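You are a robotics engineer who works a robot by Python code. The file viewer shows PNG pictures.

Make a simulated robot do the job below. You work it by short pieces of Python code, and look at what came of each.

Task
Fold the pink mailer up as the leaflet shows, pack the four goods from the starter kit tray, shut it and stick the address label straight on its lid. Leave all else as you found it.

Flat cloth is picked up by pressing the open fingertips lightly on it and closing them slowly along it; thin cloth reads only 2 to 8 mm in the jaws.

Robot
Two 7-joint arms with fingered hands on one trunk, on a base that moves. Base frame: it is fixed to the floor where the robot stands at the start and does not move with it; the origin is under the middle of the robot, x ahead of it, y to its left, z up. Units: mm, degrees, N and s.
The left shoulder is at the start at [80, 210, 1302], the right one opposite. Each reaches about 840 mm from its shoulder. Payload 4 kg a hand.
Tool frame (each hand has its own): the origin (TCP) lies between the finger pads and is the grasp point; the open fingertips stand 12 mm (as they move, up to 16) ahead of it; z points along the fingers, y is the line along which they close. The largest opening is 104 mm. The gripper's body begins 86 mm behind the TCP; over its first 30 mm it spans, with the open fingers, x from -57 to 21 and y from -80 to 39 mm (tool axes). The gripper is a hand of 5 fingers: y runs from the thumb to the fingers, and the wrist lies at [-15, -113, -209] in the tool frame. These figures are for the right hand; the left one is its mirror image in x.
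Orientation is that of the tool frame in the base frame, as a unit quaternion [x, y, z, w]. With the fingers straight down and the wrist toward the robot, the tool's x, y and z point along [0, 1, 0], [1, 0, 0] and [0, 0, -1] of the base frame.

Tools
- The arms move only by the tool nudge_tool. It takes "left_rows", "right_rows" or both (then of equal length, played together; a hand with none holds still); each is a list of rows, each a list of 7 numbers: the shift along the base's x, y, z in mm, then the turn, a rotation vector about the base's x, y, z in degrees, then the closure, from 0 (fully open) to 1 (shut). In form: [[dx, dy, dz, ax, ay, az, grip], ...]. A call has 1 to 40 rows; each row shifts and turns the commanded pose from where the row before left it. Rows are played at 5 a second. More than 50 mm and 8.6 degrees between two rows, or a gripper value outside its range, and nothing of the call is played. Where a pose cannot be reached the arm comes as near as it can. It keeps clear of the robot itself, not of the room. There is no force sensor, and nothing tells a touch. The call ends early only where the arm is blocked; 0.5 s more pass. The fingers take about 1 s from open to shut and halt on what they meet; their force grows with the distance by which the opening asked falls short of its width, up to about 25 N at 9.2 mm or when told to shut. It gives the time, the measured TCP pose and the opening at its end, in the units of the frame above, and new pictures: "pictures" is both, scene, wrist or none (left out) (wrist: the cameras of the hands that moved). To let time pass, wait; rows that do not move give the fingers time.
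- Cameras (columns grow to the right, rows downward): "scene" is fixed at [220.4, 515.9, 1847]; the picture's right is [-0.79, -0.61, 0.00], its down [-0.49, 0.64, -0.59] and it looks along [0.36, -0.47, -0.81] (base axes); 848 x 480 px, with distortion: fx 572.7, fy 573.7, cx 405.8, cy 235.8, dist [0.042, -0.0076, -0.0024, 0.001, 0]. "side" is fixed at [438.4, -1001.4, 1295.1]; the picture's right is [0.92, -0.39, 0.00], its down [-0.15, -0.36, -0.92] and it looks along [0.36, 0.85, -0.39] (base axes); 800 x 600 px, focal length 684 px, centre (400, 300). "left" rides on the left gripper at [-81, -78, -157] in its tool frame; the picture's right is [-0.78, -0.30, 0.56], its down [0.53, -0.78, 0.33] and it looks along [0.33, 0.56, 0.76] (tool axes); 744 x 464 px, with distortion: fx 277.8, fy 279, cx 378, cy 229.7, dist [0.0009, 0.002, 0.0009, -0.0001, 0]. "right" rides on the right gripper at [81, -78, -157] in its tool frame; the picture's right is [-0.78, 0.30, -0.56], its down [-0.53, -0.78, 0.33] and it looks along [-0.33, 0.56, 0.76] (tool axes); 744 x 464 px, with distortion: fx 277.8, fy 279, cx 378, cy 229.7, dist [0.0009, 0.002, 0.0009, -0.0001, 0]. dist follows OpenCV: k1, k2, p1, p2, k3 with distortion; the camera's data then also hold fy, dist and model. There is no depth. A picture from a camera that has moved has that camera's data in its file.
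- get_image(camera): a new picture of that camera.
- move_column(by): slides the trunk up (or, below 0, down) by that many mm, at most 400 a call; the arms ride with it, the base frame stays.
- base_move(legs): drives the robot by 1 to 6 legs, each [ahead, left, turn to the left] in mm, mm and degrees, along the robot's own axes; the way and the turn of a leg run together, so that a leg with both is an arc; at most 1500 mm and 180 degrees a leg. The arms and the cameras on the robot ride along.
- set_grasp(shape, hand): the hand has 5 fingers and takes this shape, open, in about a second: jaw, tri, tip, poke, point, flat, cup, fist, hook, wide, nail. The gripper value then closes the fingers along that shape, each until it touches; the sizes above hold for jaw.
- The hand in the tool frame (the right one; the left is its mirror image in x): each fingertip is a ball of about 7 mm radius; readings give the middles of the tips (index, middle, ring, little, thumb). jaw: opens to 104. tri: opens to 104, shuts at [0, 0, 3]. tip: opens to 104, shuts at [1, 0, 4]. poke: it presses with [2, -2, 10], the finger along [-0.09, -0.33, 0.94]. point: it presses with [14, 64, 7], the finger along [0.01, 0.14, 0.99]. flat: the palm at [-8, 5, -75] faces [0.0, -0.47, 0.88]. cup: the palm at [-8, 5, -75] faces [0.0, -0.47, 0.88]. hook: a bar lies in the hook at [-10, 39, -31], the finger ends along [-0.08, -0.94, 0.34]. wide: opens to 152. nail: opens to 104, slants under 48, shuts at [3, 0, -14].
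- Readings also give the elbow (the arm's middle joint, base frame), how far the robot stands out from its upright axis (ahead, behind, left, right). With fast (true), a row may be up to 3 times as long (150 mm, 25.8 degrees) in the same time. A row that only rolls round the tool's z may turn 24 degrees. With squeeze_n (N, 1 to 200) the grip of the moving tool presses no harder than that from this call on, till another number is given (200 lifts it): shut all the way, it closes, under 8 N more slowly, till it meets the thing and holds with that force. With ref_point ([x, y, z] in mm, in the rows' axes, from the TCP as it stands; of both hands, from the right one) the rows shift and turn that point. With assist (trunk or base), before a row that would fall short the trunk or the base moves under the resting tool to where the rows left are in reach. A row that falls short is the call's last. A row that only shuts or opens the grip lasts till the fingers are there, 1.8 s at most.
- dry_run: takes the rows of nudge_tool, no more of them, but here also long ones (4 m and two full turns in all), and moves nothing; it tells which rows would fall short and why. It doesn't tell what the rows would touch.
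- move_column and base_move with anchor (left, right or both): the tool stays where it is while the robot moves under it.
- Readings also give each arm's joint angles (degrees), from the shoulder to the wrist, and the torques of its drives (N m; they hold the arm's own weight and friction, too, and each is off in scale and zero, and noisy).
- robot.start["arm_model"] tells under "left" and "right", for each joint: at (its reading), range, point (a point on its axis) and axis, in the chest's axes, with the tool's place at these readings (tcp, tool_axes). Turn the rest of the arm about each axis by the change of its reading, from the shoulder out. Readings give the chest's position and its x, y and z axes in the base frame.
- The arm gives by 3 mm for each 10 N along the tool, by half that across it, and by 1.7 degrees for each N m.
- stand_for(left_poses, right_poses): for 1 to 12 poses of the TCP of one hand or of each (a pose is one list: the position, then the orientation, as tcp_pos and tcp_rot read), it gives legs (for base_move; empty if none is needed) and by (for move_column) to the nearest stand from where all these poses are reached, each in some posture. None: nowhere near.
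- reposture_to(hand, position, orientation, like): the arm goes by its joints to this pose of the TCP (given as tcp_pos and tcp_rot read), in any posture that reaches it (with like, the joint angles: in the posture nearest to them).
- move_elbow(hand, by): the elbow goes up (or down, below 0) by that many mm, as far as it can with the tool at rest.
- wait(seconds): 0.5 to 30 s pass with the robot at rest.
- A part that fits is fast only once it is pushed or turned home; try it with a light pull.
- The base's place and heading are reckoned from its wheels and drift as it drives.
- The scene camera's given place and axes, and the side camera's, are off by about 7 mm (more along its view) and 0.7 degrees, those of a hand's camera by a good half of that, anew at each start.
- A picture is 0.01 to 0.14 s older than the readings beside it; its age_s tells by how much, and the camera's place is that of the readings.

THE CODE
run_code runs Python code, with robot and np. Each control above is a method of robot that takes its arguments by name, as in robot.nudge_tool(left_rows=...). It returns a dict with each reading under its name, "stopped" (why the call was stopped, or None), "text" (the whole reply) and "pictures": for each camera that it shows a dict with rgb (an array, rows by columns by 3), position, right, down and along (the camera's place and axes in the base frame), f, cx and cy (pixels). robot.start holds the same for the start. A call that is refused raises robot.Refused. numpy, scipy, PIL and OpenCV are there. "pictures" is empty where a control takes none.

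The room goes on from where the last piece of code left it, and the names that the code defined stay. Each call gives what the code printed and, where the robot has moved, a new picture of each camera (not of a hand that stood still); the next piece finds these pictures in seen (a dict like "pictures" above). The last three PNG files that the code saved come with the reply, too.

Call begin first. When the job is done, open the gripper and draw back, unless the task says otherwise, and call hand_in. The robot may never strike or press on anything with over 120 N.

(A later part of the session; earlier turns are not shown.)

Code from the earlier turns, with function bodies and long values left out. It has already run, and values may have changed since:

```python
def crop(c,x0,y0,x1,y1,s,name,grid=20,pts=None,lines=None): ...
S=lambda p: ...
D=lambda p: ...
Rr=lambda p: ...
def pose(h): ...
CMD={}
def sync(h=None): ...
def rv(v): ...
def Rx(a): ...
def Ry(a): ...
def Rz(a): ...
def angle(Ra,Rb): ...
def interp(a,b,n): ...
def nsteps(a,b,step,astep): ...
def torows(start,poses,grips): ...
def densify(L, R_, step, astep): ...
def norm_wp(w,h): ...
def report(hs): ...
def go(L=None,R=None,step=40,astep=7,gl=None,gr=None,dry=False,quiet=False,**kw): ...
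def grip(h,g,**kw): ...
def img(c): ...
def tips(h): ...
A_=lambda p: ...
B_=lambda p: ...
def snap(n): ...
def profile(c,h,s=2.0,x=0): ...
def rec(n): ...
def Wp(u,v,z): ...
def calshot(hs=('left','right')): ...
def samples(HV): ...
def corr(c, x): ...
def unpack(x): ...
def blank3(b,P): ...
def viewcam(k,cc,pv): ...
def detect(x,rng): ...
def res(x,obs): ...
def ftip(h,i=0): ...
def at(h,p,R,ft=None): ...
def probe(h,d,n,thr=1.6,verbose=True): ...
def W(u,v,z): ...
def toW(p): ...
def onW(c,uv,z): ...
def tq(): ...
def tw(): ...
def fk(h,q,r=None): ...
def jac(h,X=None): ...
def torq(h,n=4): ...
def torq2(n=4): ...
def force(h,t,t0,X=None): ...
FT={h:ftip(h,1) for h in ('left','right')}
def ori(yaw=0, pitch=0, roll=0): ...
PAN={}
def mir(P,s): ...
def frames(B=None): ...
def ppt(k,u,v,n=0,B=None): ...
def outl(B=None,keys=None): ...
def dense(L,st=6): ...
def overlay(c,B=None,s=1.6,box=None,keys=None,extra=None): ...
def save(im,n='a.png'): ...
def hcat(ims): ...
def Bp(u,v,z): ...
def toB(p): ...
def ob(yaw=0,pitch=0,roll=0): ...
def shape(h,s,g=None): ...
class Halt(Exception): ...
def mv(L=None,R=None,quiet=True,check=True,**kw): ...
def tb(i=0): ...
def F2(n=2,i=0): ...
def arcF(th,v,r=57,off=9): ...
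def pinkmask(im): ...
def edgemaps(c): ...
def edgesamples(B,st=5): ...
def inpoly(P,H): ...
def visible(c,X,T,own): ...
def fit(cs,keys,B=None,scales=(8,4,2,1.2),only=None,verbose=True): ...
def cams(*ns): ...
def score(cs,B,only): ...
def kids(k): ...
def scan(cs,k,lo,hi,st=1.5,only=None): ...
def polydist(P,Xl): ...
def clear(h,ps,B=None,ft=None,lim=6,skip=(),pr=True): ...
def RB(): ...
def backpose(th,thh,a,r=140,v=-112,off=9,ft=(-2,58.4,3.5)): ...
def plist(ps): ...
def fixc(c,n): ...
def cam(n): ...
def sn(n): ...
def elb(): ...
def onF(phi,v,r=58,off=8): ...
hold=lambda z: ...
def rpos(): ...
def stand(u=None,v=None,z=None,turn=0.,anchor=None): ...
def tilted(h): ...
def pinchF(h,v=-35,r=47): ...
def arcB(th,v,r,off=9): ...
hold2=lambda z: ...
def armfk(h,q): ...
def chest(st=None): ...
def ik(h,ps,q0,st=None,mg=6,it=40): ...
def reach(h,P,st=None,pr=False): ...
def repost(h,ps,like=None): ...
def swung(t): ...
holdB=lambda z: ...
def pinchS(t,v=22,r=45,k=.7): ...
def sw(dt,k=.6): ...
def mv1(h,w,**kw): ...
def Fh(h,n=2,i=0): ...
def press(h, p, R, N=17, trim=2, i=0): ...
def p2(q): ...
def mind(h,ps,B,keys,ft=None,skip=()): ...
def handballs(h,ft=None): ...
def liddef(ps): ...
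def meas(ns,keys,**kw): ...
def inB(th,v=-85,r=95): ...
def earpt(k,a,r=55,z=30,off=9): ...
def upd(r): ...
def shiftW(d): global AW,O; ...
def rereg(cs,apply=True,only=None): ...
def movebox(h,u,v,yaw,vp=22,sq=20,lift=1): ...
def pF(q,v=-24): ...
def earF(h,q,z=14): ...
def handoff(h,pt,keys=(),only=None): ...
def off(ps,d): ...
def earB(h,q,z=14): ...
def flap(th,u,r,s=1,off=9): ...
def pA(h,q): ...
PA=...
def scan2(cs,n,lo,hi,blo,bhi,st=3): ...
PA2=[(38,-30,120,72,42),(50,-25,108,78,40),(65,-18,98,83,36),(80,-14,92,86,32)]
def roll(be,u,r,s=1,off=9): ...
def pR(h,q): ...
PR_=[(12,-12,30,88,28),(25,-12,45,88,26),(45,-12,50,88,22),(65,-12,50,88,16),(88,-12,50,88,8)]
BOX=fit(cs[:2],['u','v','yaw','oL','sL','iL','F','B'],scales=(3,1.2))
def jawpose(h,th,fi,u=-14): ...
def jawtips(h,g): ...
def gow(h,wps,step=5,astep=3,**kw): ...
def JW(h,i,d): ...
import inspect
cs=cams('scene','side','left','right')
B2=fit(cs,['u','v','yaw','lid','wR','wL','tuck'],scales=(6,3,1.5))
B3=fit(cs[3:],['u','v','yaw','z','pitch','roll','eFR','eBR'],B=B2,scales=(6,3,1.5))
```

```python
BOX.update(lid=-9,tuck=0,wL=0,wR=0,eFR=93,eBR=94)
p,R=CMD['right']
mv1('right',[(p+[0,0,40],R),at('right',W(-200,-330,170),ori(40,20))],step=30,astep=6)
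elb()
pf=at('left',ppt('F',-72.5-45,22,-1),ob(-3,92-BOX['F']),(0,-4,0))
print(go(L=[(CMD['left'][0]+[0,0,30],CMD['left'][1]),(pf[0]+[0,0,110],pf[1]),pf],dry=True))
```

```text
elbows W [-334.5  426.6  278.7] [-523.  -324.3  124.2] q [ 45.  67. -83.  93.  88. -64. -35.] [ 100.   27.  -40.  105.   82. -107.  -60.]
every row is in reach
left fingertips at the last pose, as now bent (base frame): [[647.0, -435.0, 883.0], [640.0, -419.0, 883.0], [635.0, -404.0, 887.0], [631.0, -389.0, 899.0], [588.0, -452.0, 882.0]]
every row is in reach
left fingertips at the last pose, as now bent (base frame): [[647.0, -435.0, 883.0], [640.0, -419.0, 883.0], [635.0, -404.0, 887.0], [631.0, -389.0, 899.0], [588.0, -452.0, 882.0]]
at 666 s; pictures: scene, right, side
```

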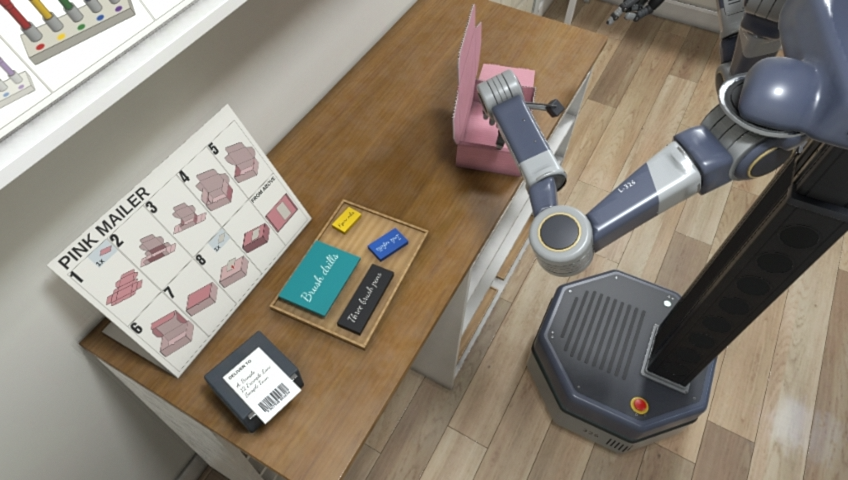

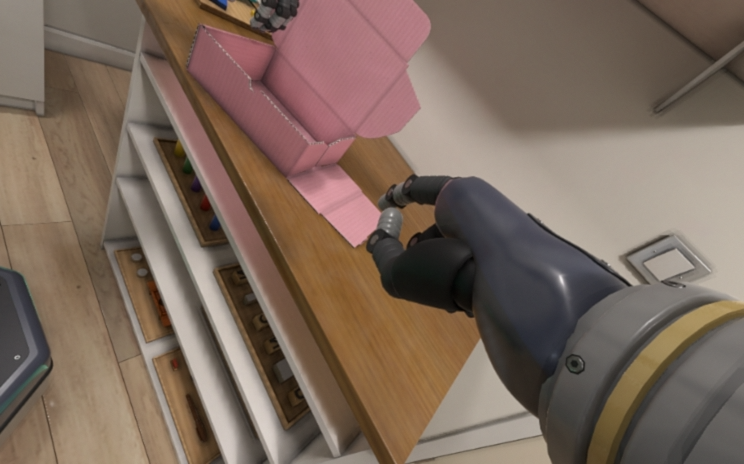

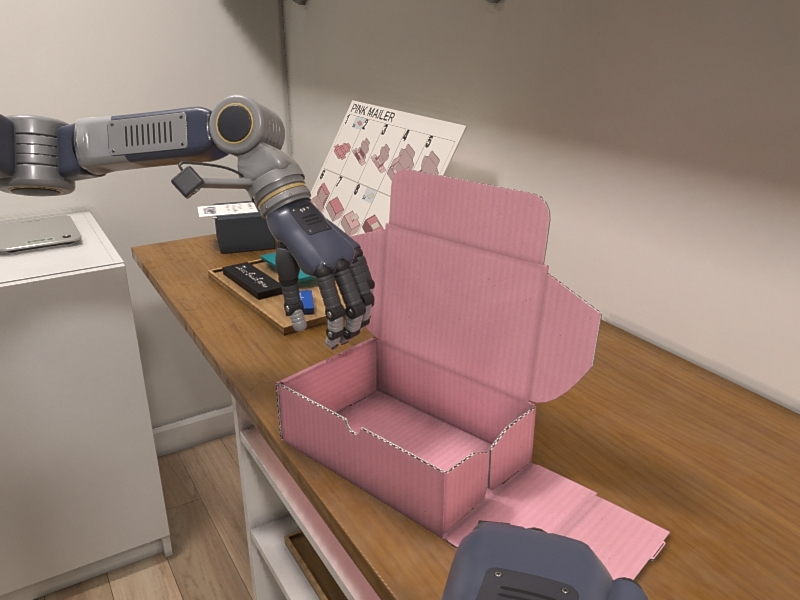

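```python
cs=cams('scene','side','right')
BOX.update(fit(cs,['u','v','yaw','lid'],scales=(6,3,1.5)))
mv1('left',(CMD['left'][0]+[0,0,30],None),step=20)
movebox('left',-64,0,-17.5,vp=22,sq=20)
elb()
cs=cams('scene','side','right','left')
B2=fit(cs,['u','v','yaw','lid'],scales=(12,6,3,1.5))
save(hcat([overlay(cs[0],B2,s=3,box=(400,0,620,220)),overlay(cs[1],B2,s=1.5,box=(250,150,700,600))]),'b.png')
```

```text
{'u': -60.8, 'v': -15.8, 'yaw': 15.9, 'lid': -5.9} med 0.90 [469, 515, 480]
left width 0.0 [[-7.8, 4.6, 3.6], [12.9, 2.8, 3.4], [26.5, 1.4, -0.2], [42.9, 2.0, -12.1], [-1.8, -8.5, 1.9]]
left width 41.3 [[-6.2, 28.4, 3.9], [11.2, 28.2, 3.8], [26.8, 28.0, -0.1], [42.1, 29.8, -12.0], [-0.1, -28.8, 2.5]]
elbows W [-276.1  395.1  336.8] [-521.4 -326.8  120.8] q [ 32.  77. -96. 111.  42. -70.  64.] [ 100.   27.  -40.  105.   82. -108.  -60.]
{'u': -51.3, 'v': 14.1, 'yaw': -2.7, 'lid': -5.6} med 0.94 [588, 512, 500, 370]
at 684 s; pictures: scene, left, side, b.png
```

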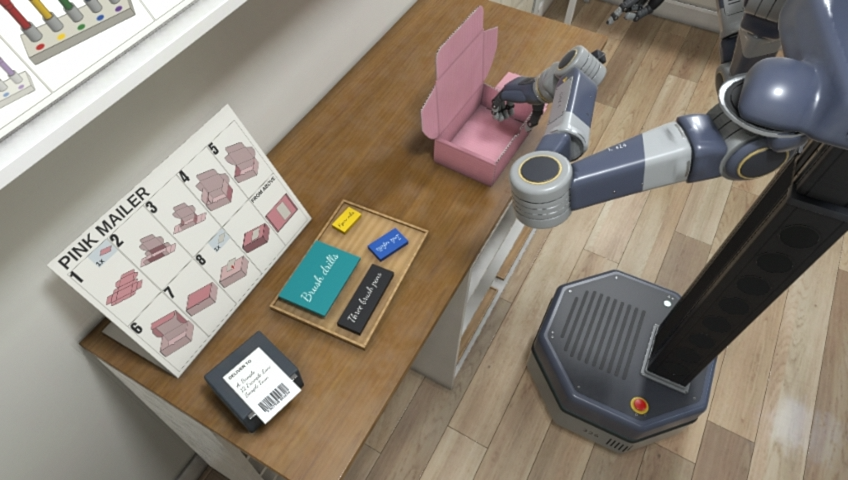

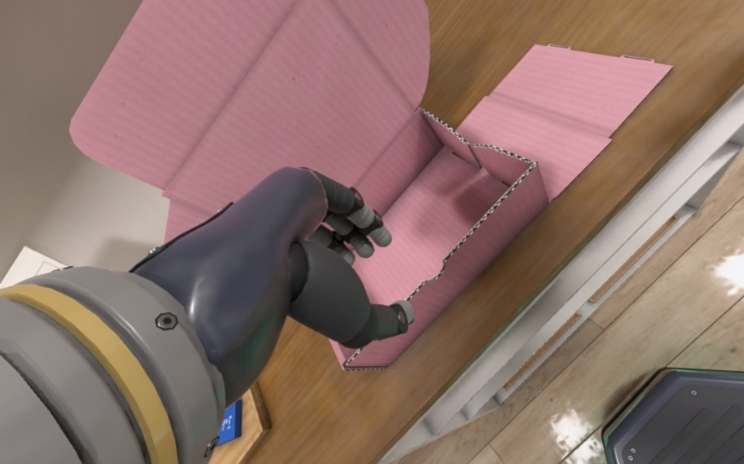

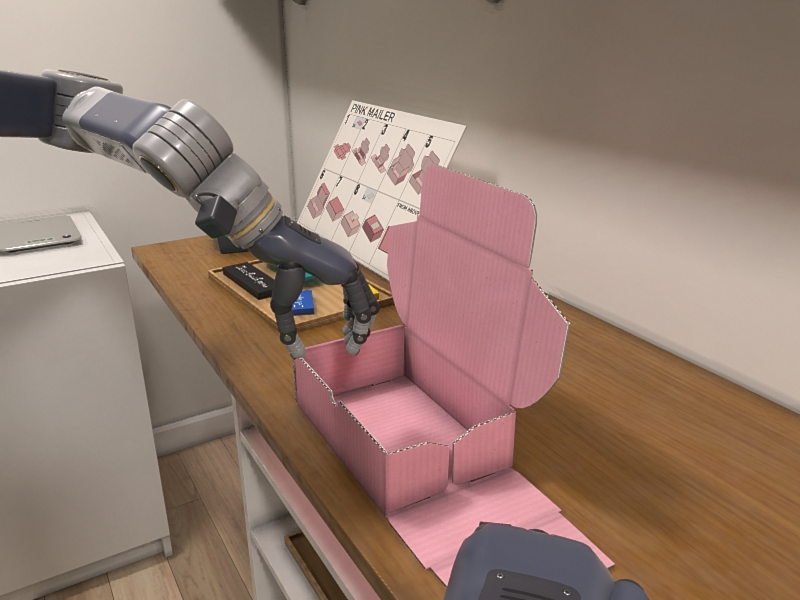

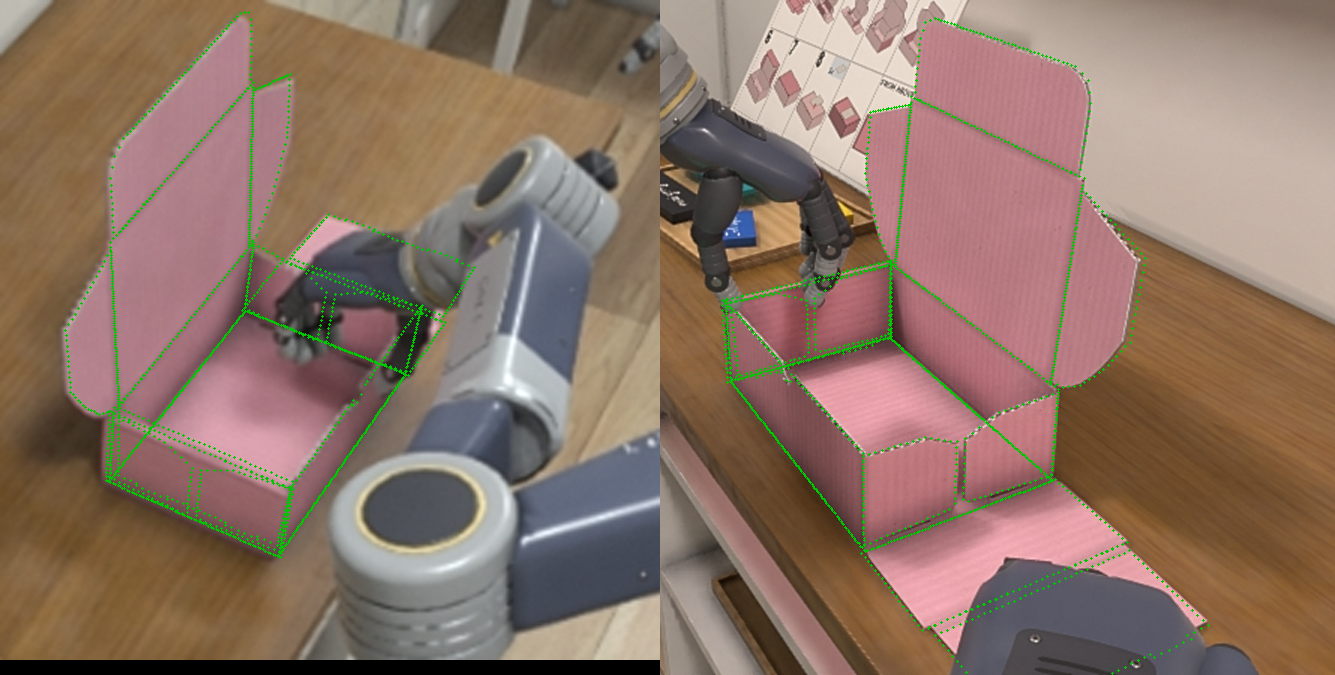

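```python
BOX.update(B2)
def movebox(h,u,v,yaw,vp=22,sq=20,lift=1,over=0,hy=-3):
    s=1 if h=='left' else -1
    pf=at(h,ppt('F',-72.5-45,s*vp,-1),ob(hy*s,92-BOX['F']),(0,-4,0))
    mv1(h,[(pf[0]+[0,0,75],pf[1]),(pf[0]+[0,0,45],pf[1])],step=30);mv1(h,pf,step=12)
    grip(h,1,squeeze_n=sq)
    rel=toB(pf[0]);Rrel=RB().T@pf[1];b0=dict(BOX);wp=[]
    for s_ in np.linspace(.1,1,10):
        BOX.update(u=b0['u']+(u-b0['u'])*s_,v=b0['v']+(v-b0['v'])*s_,yaw=b0['yaw']+(yaw-b0['yaw'])*s_);wp.append((Bp(*(rel+[0,0,lift])),Rz(over*s_)@RB()@Rrel))
    try: mv1(h,wp,step=8,astep=3)
    except Halt: BOX.update(b0);raise
    mv1(h,(CMD[h][0]-[0,0,lift+1],None));grip(h,.6);mv1(h,(CMD[h][0]+[0,0,80],None),step=20)
movebox('left',-64,0,-17.5,vp=-50,sq=20,over=-7,hy=-8)
elb()
cs=cams('scene','side','right','left')
B2=fit(cs,['u','v','yaw','lid'],scales=(12,6,3,1.5))
save(hcat([overlay(cs[0],B2,s=3,box=(400,0,620,220)),overlay(cs[1],B2,s=1.5,box=(250,150,700,600))]),'b.png')
```

```text
left width 0.0 [[-3.1, 2.5, 3.9], [10.8, 2.9, 2.1], [28.5, 1.8, 0.7], [43.1, 2.0, -12.1], [1.0, -10.3, 3.6]]
left width 40.7 [[-5.6, 27.5, 3.8], [11.9, 27.5, 4.7], [28.3, 27.7, 0.8], [42.1, 29.7, -12.1], [-0.1, -29.6, 3.1]]
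elbows W [-242.5  350.   357.5] [-519.9 -325.6  124.3] q [ 21.  81. -99. 108.  45. -63.  63.] [ 100.   26.  -40.  105.   82. -107.  -61.]
{'u': -58.2, 'v': -5.2, 'yaw': -19.7, 'lid': -5.3} med 1.00 [489, 501, 535, 410]
at 694 s; pictures: scene, left, side, b.png
```

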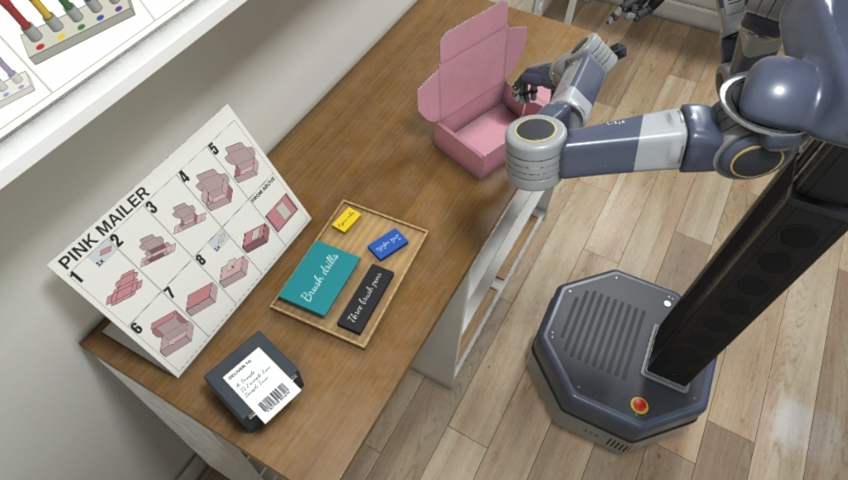

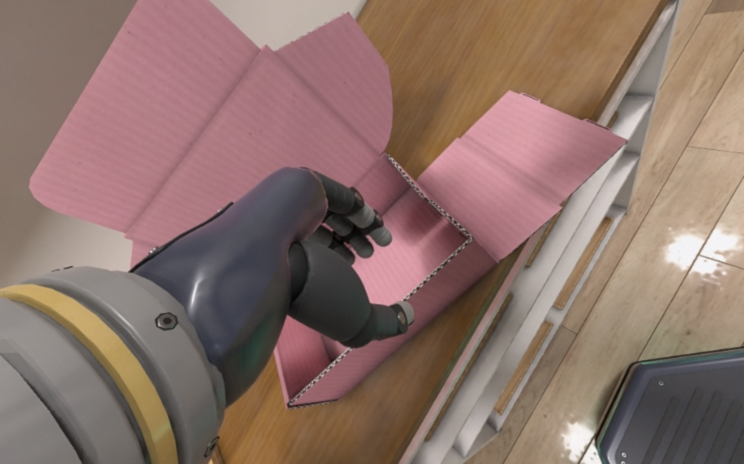

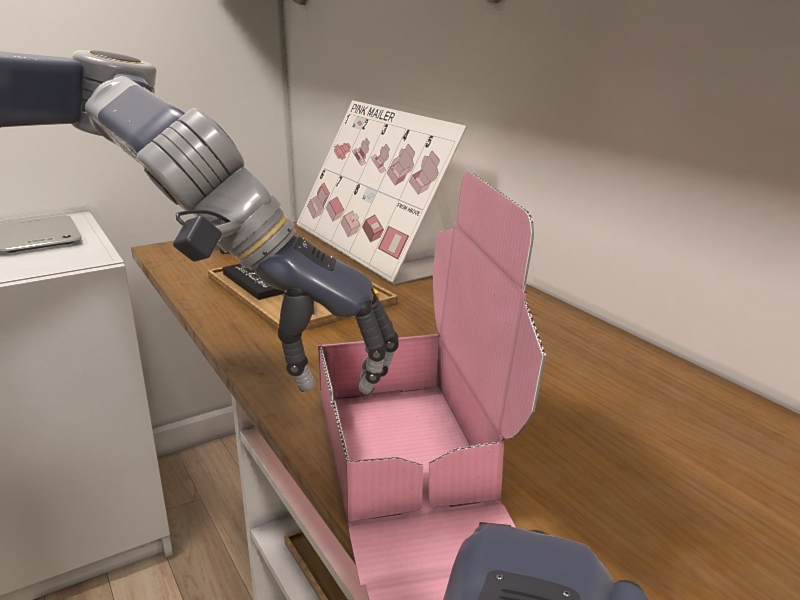

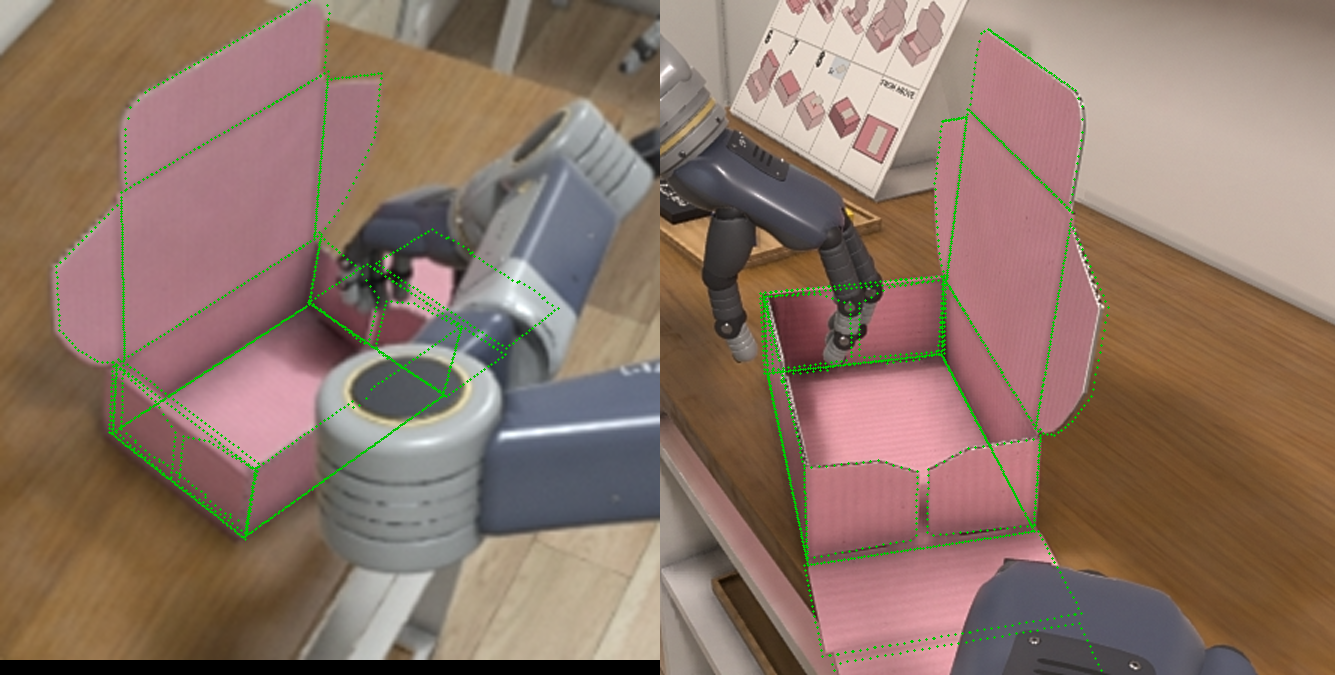

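```python
BOX.update(B2)
LH=ob(-62,-12,0)
mv1('left',(CMD['left'][0]+[0,0,35],None),step=20)
shape('left','point')
mv1('left',at('left',Bp(-8,-50,150),LH),step=25,astep=6)
for p in (Bp(14,-85,48),Bp(14,-108,48),Bp(-14,-108,48),Bp(0,15,8)): clear('left',at('left',p,LH))
mv1('left',at('left',Bp(8,-80,55),LH),step=15)
elb()
cs=cams('scene','side','right','left')
B3=fit(cs[3:],['u','v','yaw','z','pitch','roll','eFR','eBR'],scales=(8,4,2,1.2))
print((ppt('base',0,-110,B=B3)-ppt('base',0,-110))@RB())
save(np.vstack([overlay(cs[3],B3,s=2.5,box=(280,40,640,360))]),'a.png')
```

```text
left point 96.0 [[-13.7, 62.5, -0.1], [9.9, -6.7, -58.1], [24.6, -10.0, -63.3], [36.5, -10.0, -66.6], [-17.6, 30.8, -26.5]]
left clear
left eBR/indexD:-8
left eFR/indexD:-8
left table/indexD:3 base/indexD:0
elbows W [-228.8  300.6  336.2] [-521.8 -325.4  122.6] q [ 12.  78. -93.  67.  92. -60. -32.] [ 100.   26.  -39.  105.   82. -108.  -60.]
{'u': -63.9, 'v': -5.3, 'yaw': -19.4, 'z': -6.3, 'pitch': -0.3, 'roll': -0.1, 'eFR': 96.9, 'eBR': 95.4} med 1.00 [358]
[-4.8 -2.  -7.2]
at 702 s; pictures: scene, left, side, a.png
```

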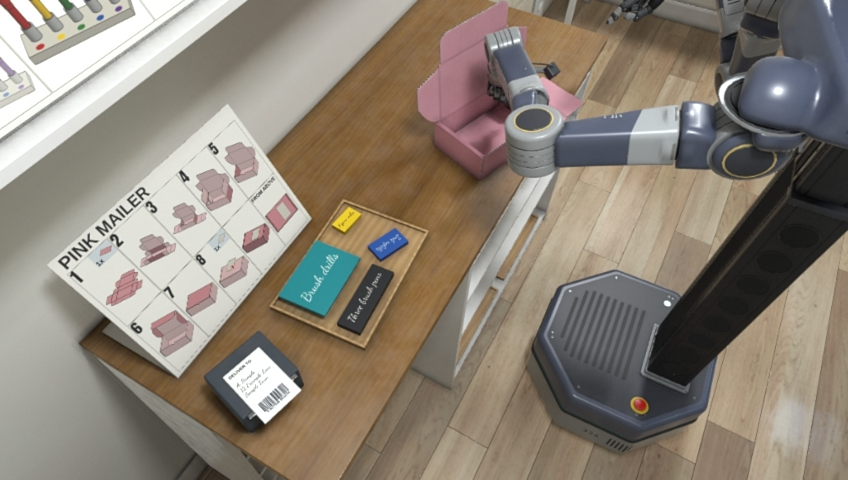

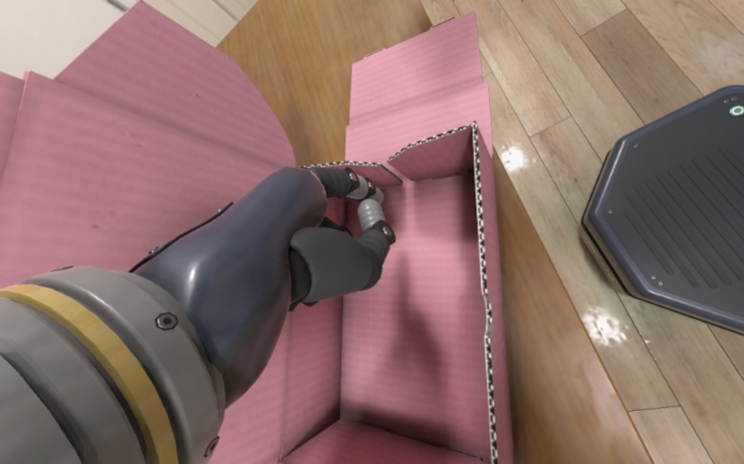

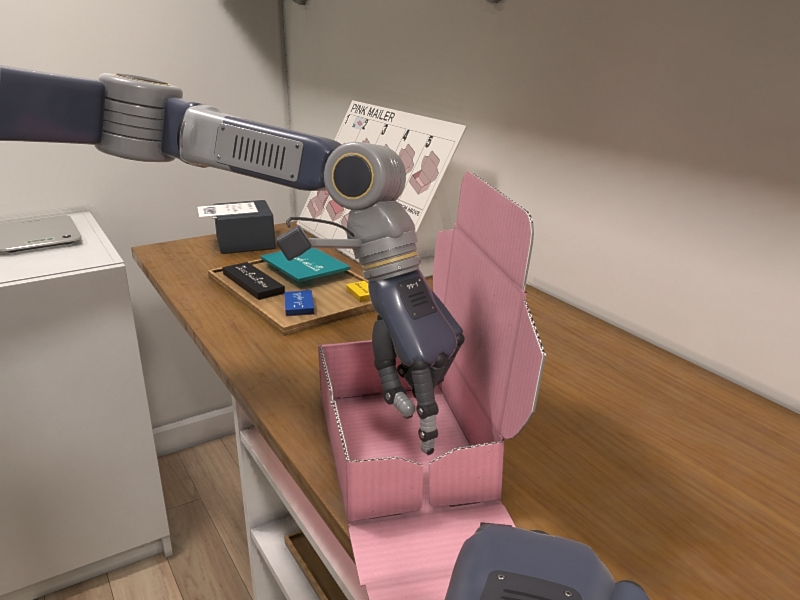

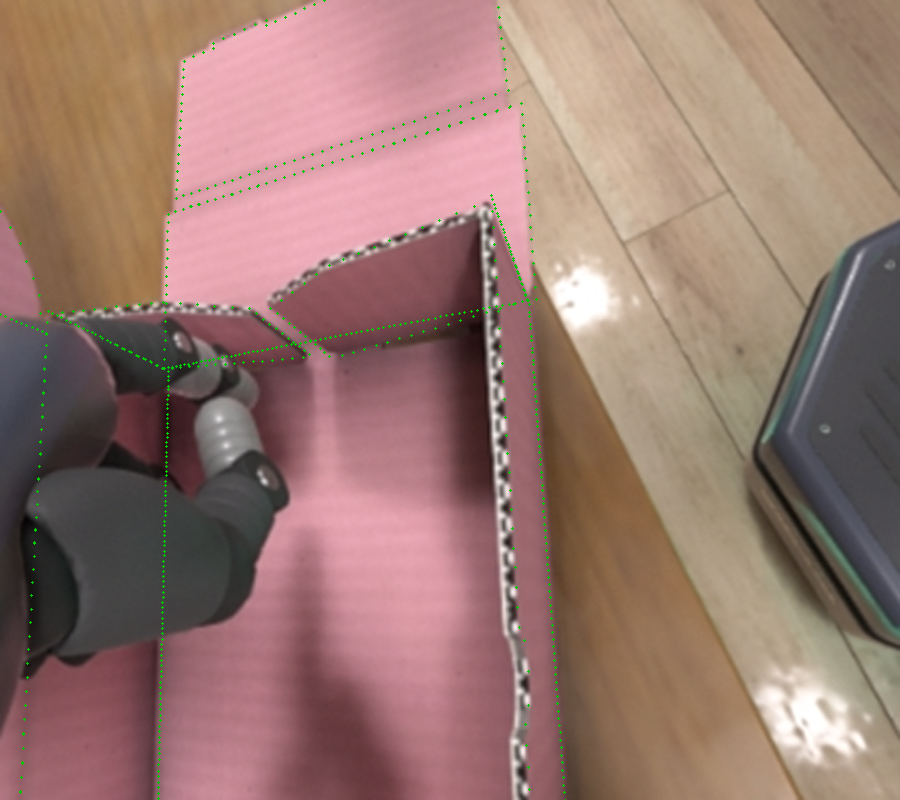

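```python
RHp=ob(55,20,0)
ph=Bp(10,-205,8)
clear('right',at('right',ph,RHp))
mv1('right',at('right',ph+[0,0,60],RHp),step=30,astep=6)
press('right',ph,RHp,N=7,trim=0)
d=RB()@np.array([-4.8,-2,-4])
mv1('left',[at('left',Bp(15,-88,48)+d,LH),at('left',Bp(15,-107.5,48)+d,LH)],step=5)
mv1('left',[at('left',Bp(15,-90,48)+d,LH),at('left',Bp(-15,-90,48)+d,LH),at('left',Bp(-15,-107.5,48)+d,LH)],step=5)
mv1('left',at('left',Bp(8,-80,55),LH),step=8)
cs=cams('scene','side','right','left')
B3=fit(cs[3:],['u','v','yaw','z','pitch','roll','eFR','eBR'],B={**B3,'eFR':89,'eBR':89},scales=(8,4,2,1.2))
save(hcat([overlay(cs[3],B3,s=2.5,box=(280,40,640,360)),overlay(cs[2],{**BOX,'eFR':89,'eBR':89},s=2,box=(150,0,500,360))]),'a.png')
```

```text
right table/indexD:2 iR/indexD:-1
press right [ 0.3  1.4 -2.7] [  10.7 -202.1    6.7]
{'u': -63.3, 'v': -5.2, 'yaw': -19.3, 'z': -5.8, 'pitch': -0.4, 'roll': 0.7, 'eFR': 84.7, 'eBR': 84.3} med 0.77 [346]
at 715 s; pictures: scene, right, side, a.png
```

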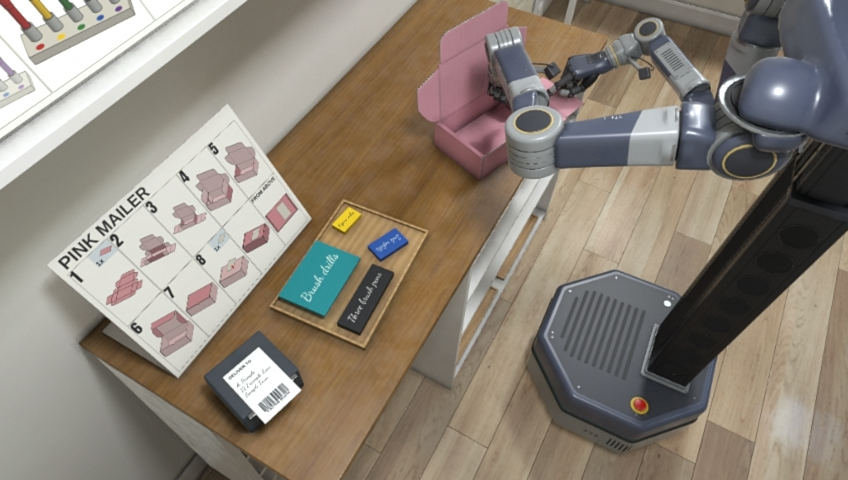

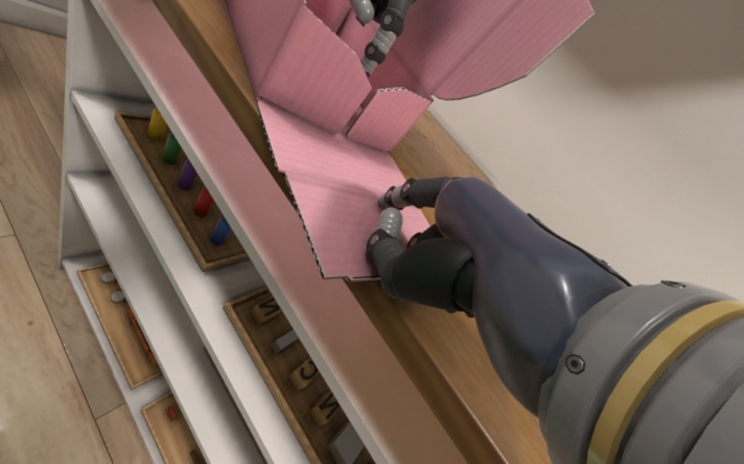

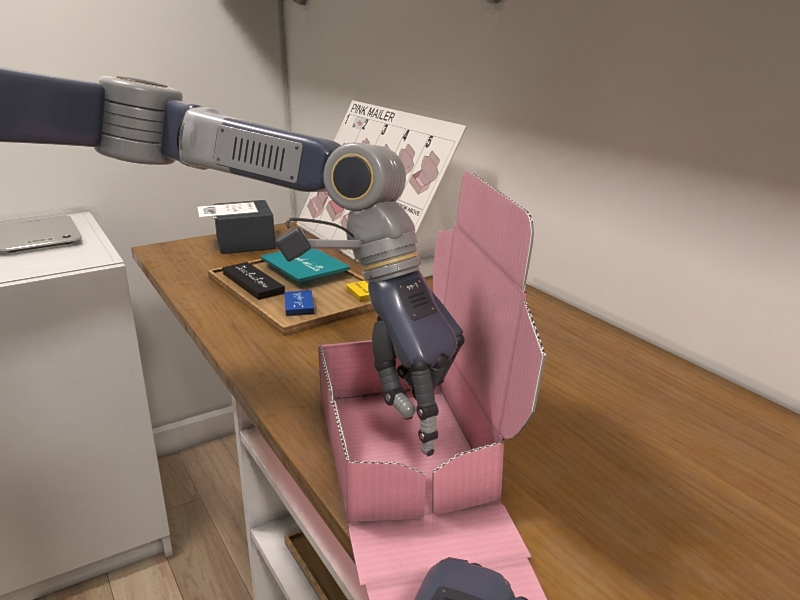

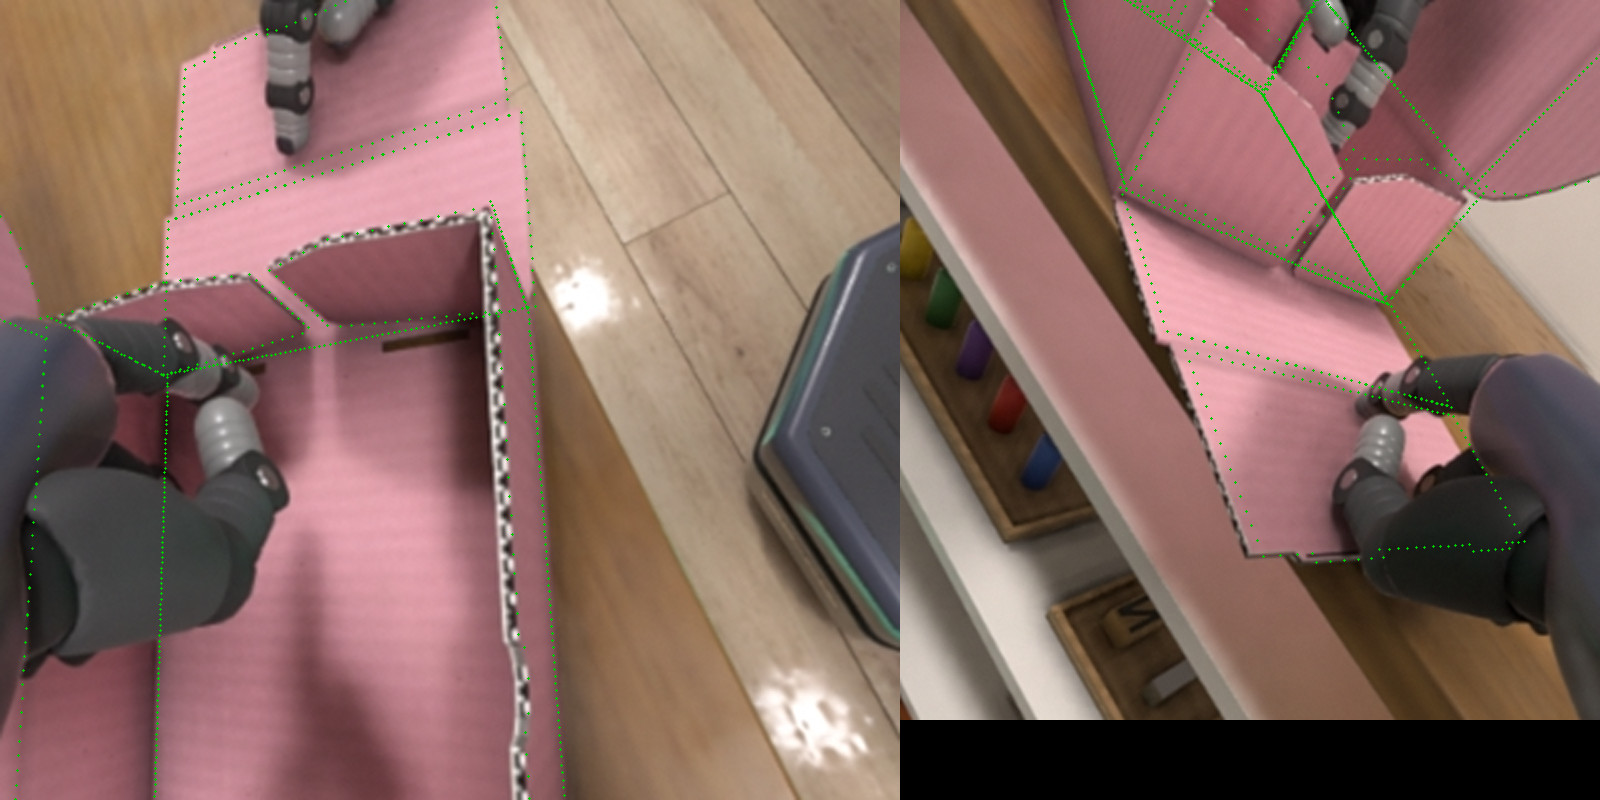

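```python
BOX.update(eFR=85,eBR=85)
mv1('left',at('left',Bp(-4,15,45),LH),step=15)
press('left',Bp(-4,15,6),LH,N=15)
mv1('right',(CMD['right'][0]+[0,0,50],None),step=15)
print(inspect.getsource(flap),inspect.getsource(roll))
path=PA[:5]+PA2+[(91,-12,90,88,28)]
for q in path:
    ps=pA('right',q);print(q,toW(ps[0]+ps[1]@FT['right']).round(),end=' ');clear('right',ps,{**BOX,'oR':max(q[0],0)})
print(go(R=[at('right',flap(10,-100,170,-1)+[0,0,20],ob(52,42))]+[pA('right',q) for q in path],dry=True))
elb()
```

```text
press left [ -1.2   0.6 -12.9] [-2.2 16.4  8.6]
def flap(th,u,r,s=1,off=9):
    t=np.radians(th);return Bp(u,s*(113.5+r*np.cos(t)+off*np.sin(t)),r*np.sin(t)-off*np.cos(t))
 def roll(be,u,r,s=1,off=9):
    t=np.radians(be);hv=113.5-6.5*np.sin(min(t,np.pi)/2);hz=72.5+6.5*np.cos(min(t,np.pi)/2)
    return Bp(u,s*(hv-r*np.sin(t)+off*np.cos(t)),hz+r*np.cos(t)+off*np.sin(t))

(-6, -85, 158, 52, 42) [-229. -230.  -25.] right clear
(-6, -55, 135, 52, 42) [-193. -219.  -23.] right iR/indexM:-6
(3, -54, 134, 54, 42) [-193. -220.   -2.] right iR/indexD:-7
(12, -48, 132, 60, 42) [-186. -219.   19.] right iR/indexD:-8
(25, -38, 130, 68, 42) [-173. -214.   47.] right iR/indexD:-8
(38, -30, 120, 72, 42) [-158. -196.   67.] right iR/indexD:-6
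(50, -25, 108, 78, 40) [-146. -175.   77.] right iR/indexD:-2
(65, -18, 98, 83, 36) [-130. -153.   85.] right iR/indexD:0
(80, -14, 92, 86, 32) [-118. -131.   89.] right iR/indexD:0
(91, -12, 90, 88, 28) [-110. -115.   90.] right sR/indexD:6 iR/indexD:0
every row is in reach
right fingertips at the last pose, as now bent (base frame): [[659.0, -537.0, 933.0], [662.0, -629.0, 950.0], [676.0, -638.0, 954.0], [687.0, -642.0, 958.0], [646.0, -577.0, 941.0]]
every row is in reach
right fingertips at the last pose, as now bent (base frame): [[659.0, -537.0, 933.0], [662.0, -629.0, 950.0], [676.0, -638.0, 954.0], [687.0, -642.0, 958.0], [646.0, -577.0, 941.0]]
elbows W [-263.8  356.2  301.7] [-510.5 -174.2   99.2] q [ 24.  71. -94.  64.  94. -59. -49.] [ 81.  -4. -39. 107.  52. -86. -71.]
at 727 s; pictures: scene, right, left, side
```

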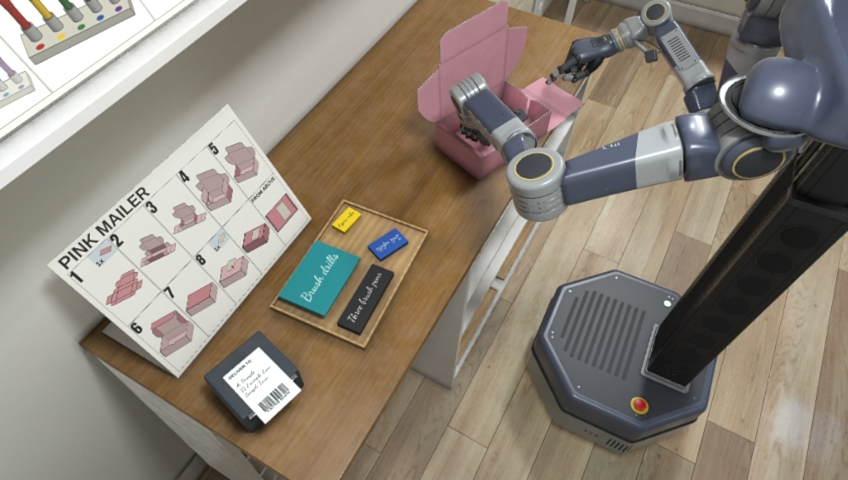

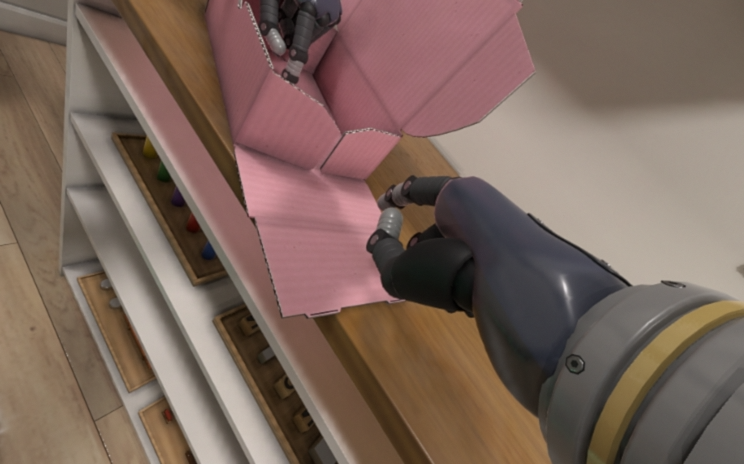

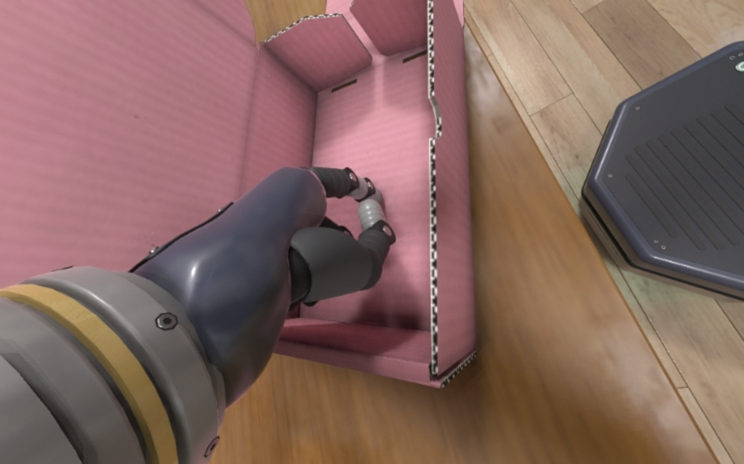

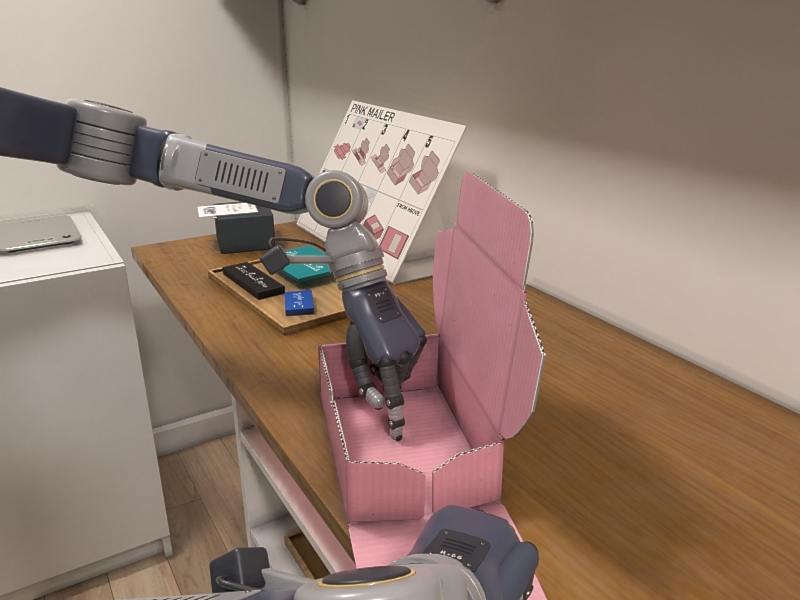

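```python
mv1('right',[at('right',flap(10,-100,170,-1)+[0,0,20],ob(52,42)),pA('right',PA[0])],step=20,astep=5)
elb()
c=cam('right')
B4=fit([c],['u','v','yaw','z'],scales=(8,4,2,1.2));dR=ppt('iR',-55,-245,B=B4)-ppt('iR',-55,-245);print(dR@RB())
save(overlay(c,B4,s=1.6),'a.png')
```

```text
elbows W [-261.4  354.2  302.5] [-510.6 -121.3  113.5] q [ 24.  71. -94.  64.  94. -59. -49.] [  81.  -13.   -2.   80.   72. -102. -116.]
{'u': -58.6, 'v': -0.7, 'yaw': -19.5, 'z': -4.9} med 0.54 [361]
[-1.   3.9 -5.9]
at 730 s; pictures: scene, right, left, side, a.png
```

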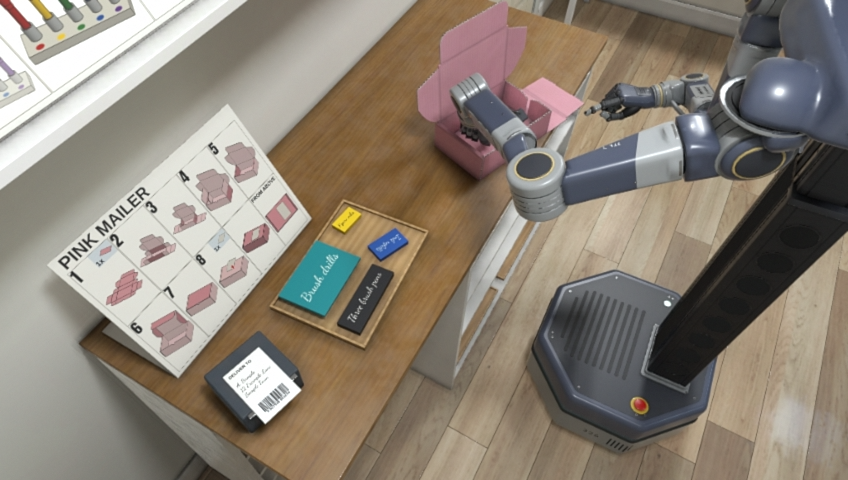

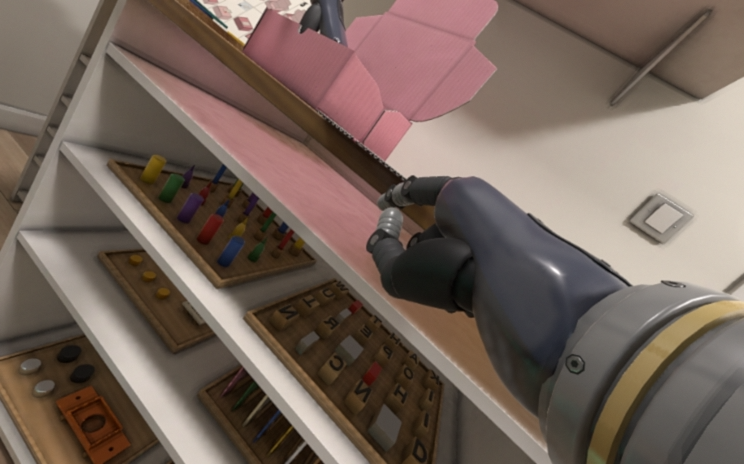

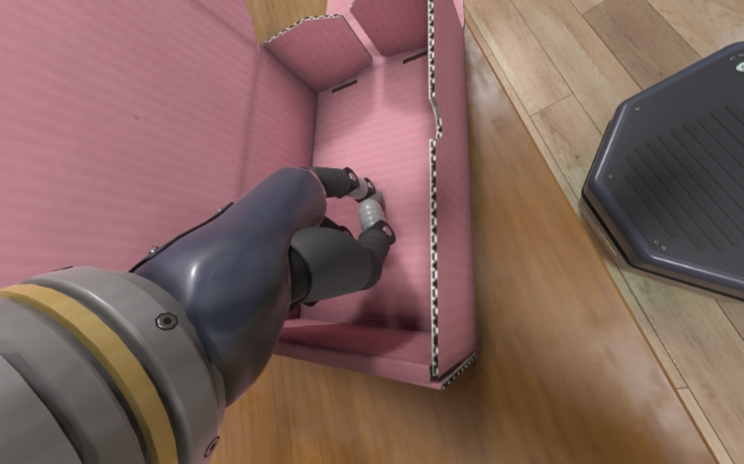

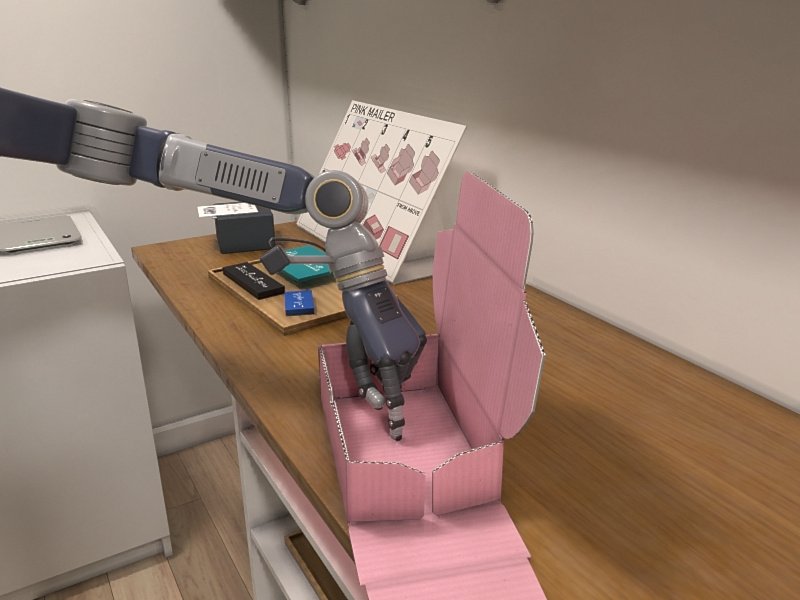

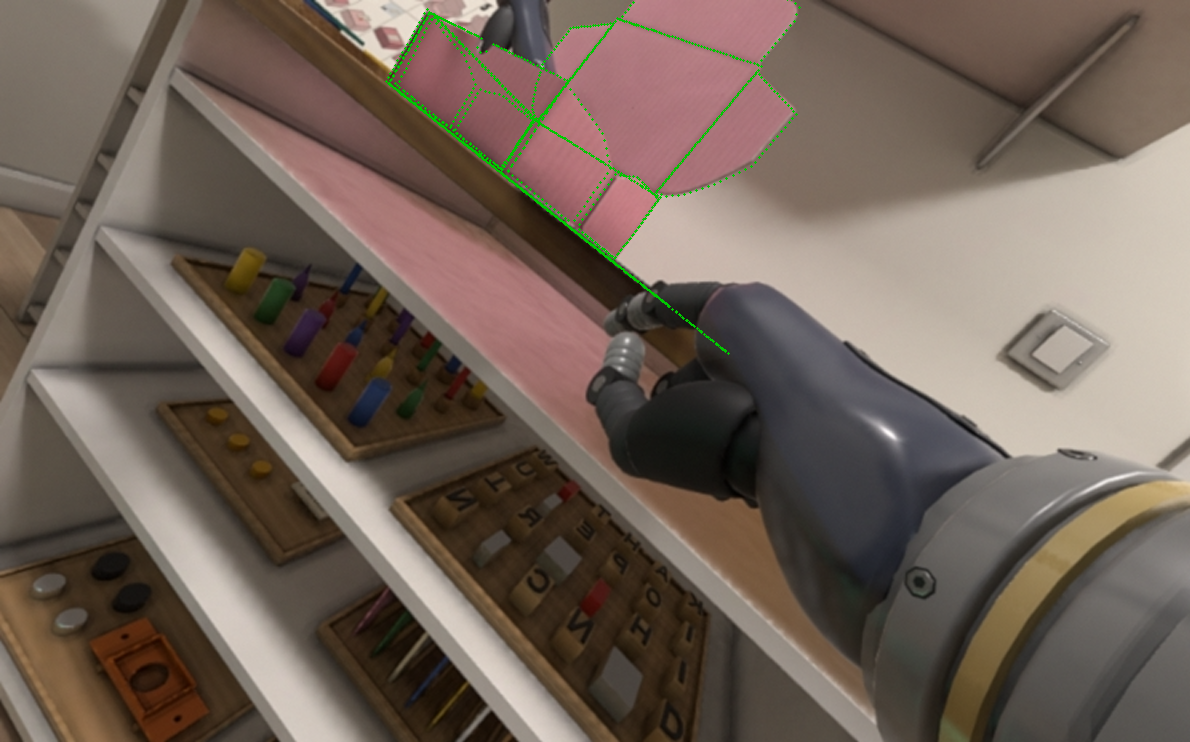

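```python
dR=RB()@np.array([-1,3,0])
lo=lambda ps,dz:(ps[0]+dR+[0,0,dz],ps[1])
mv1('right',[lo(pA('right',PA[0]),-6),lo(pA('right',PA[1]),-6)]+[lo(pA('right',q),-3) for q in PA[2:5]],step=6,astep=3)
elb()
cs=cams('scene','side','right','left')
B2={**BOX,'oR':27}
save(hcat([overlay(cs[2],B2,s=2,box=(150,0,600,360)),overlay(cs[1],B2,s=2,box=(280,300,620,600))]),'a.png')
```

```text
elbows W [-263.1  355.7  301.3] [-505.9 -185.8   99.9] q [ 24.  71. -94.  64.  94. -59. -49.] [  71.   -1.  -14.   85.   77. -101.  -99.]
at 735 s; pictures: scene, right, left, side, a.png
```

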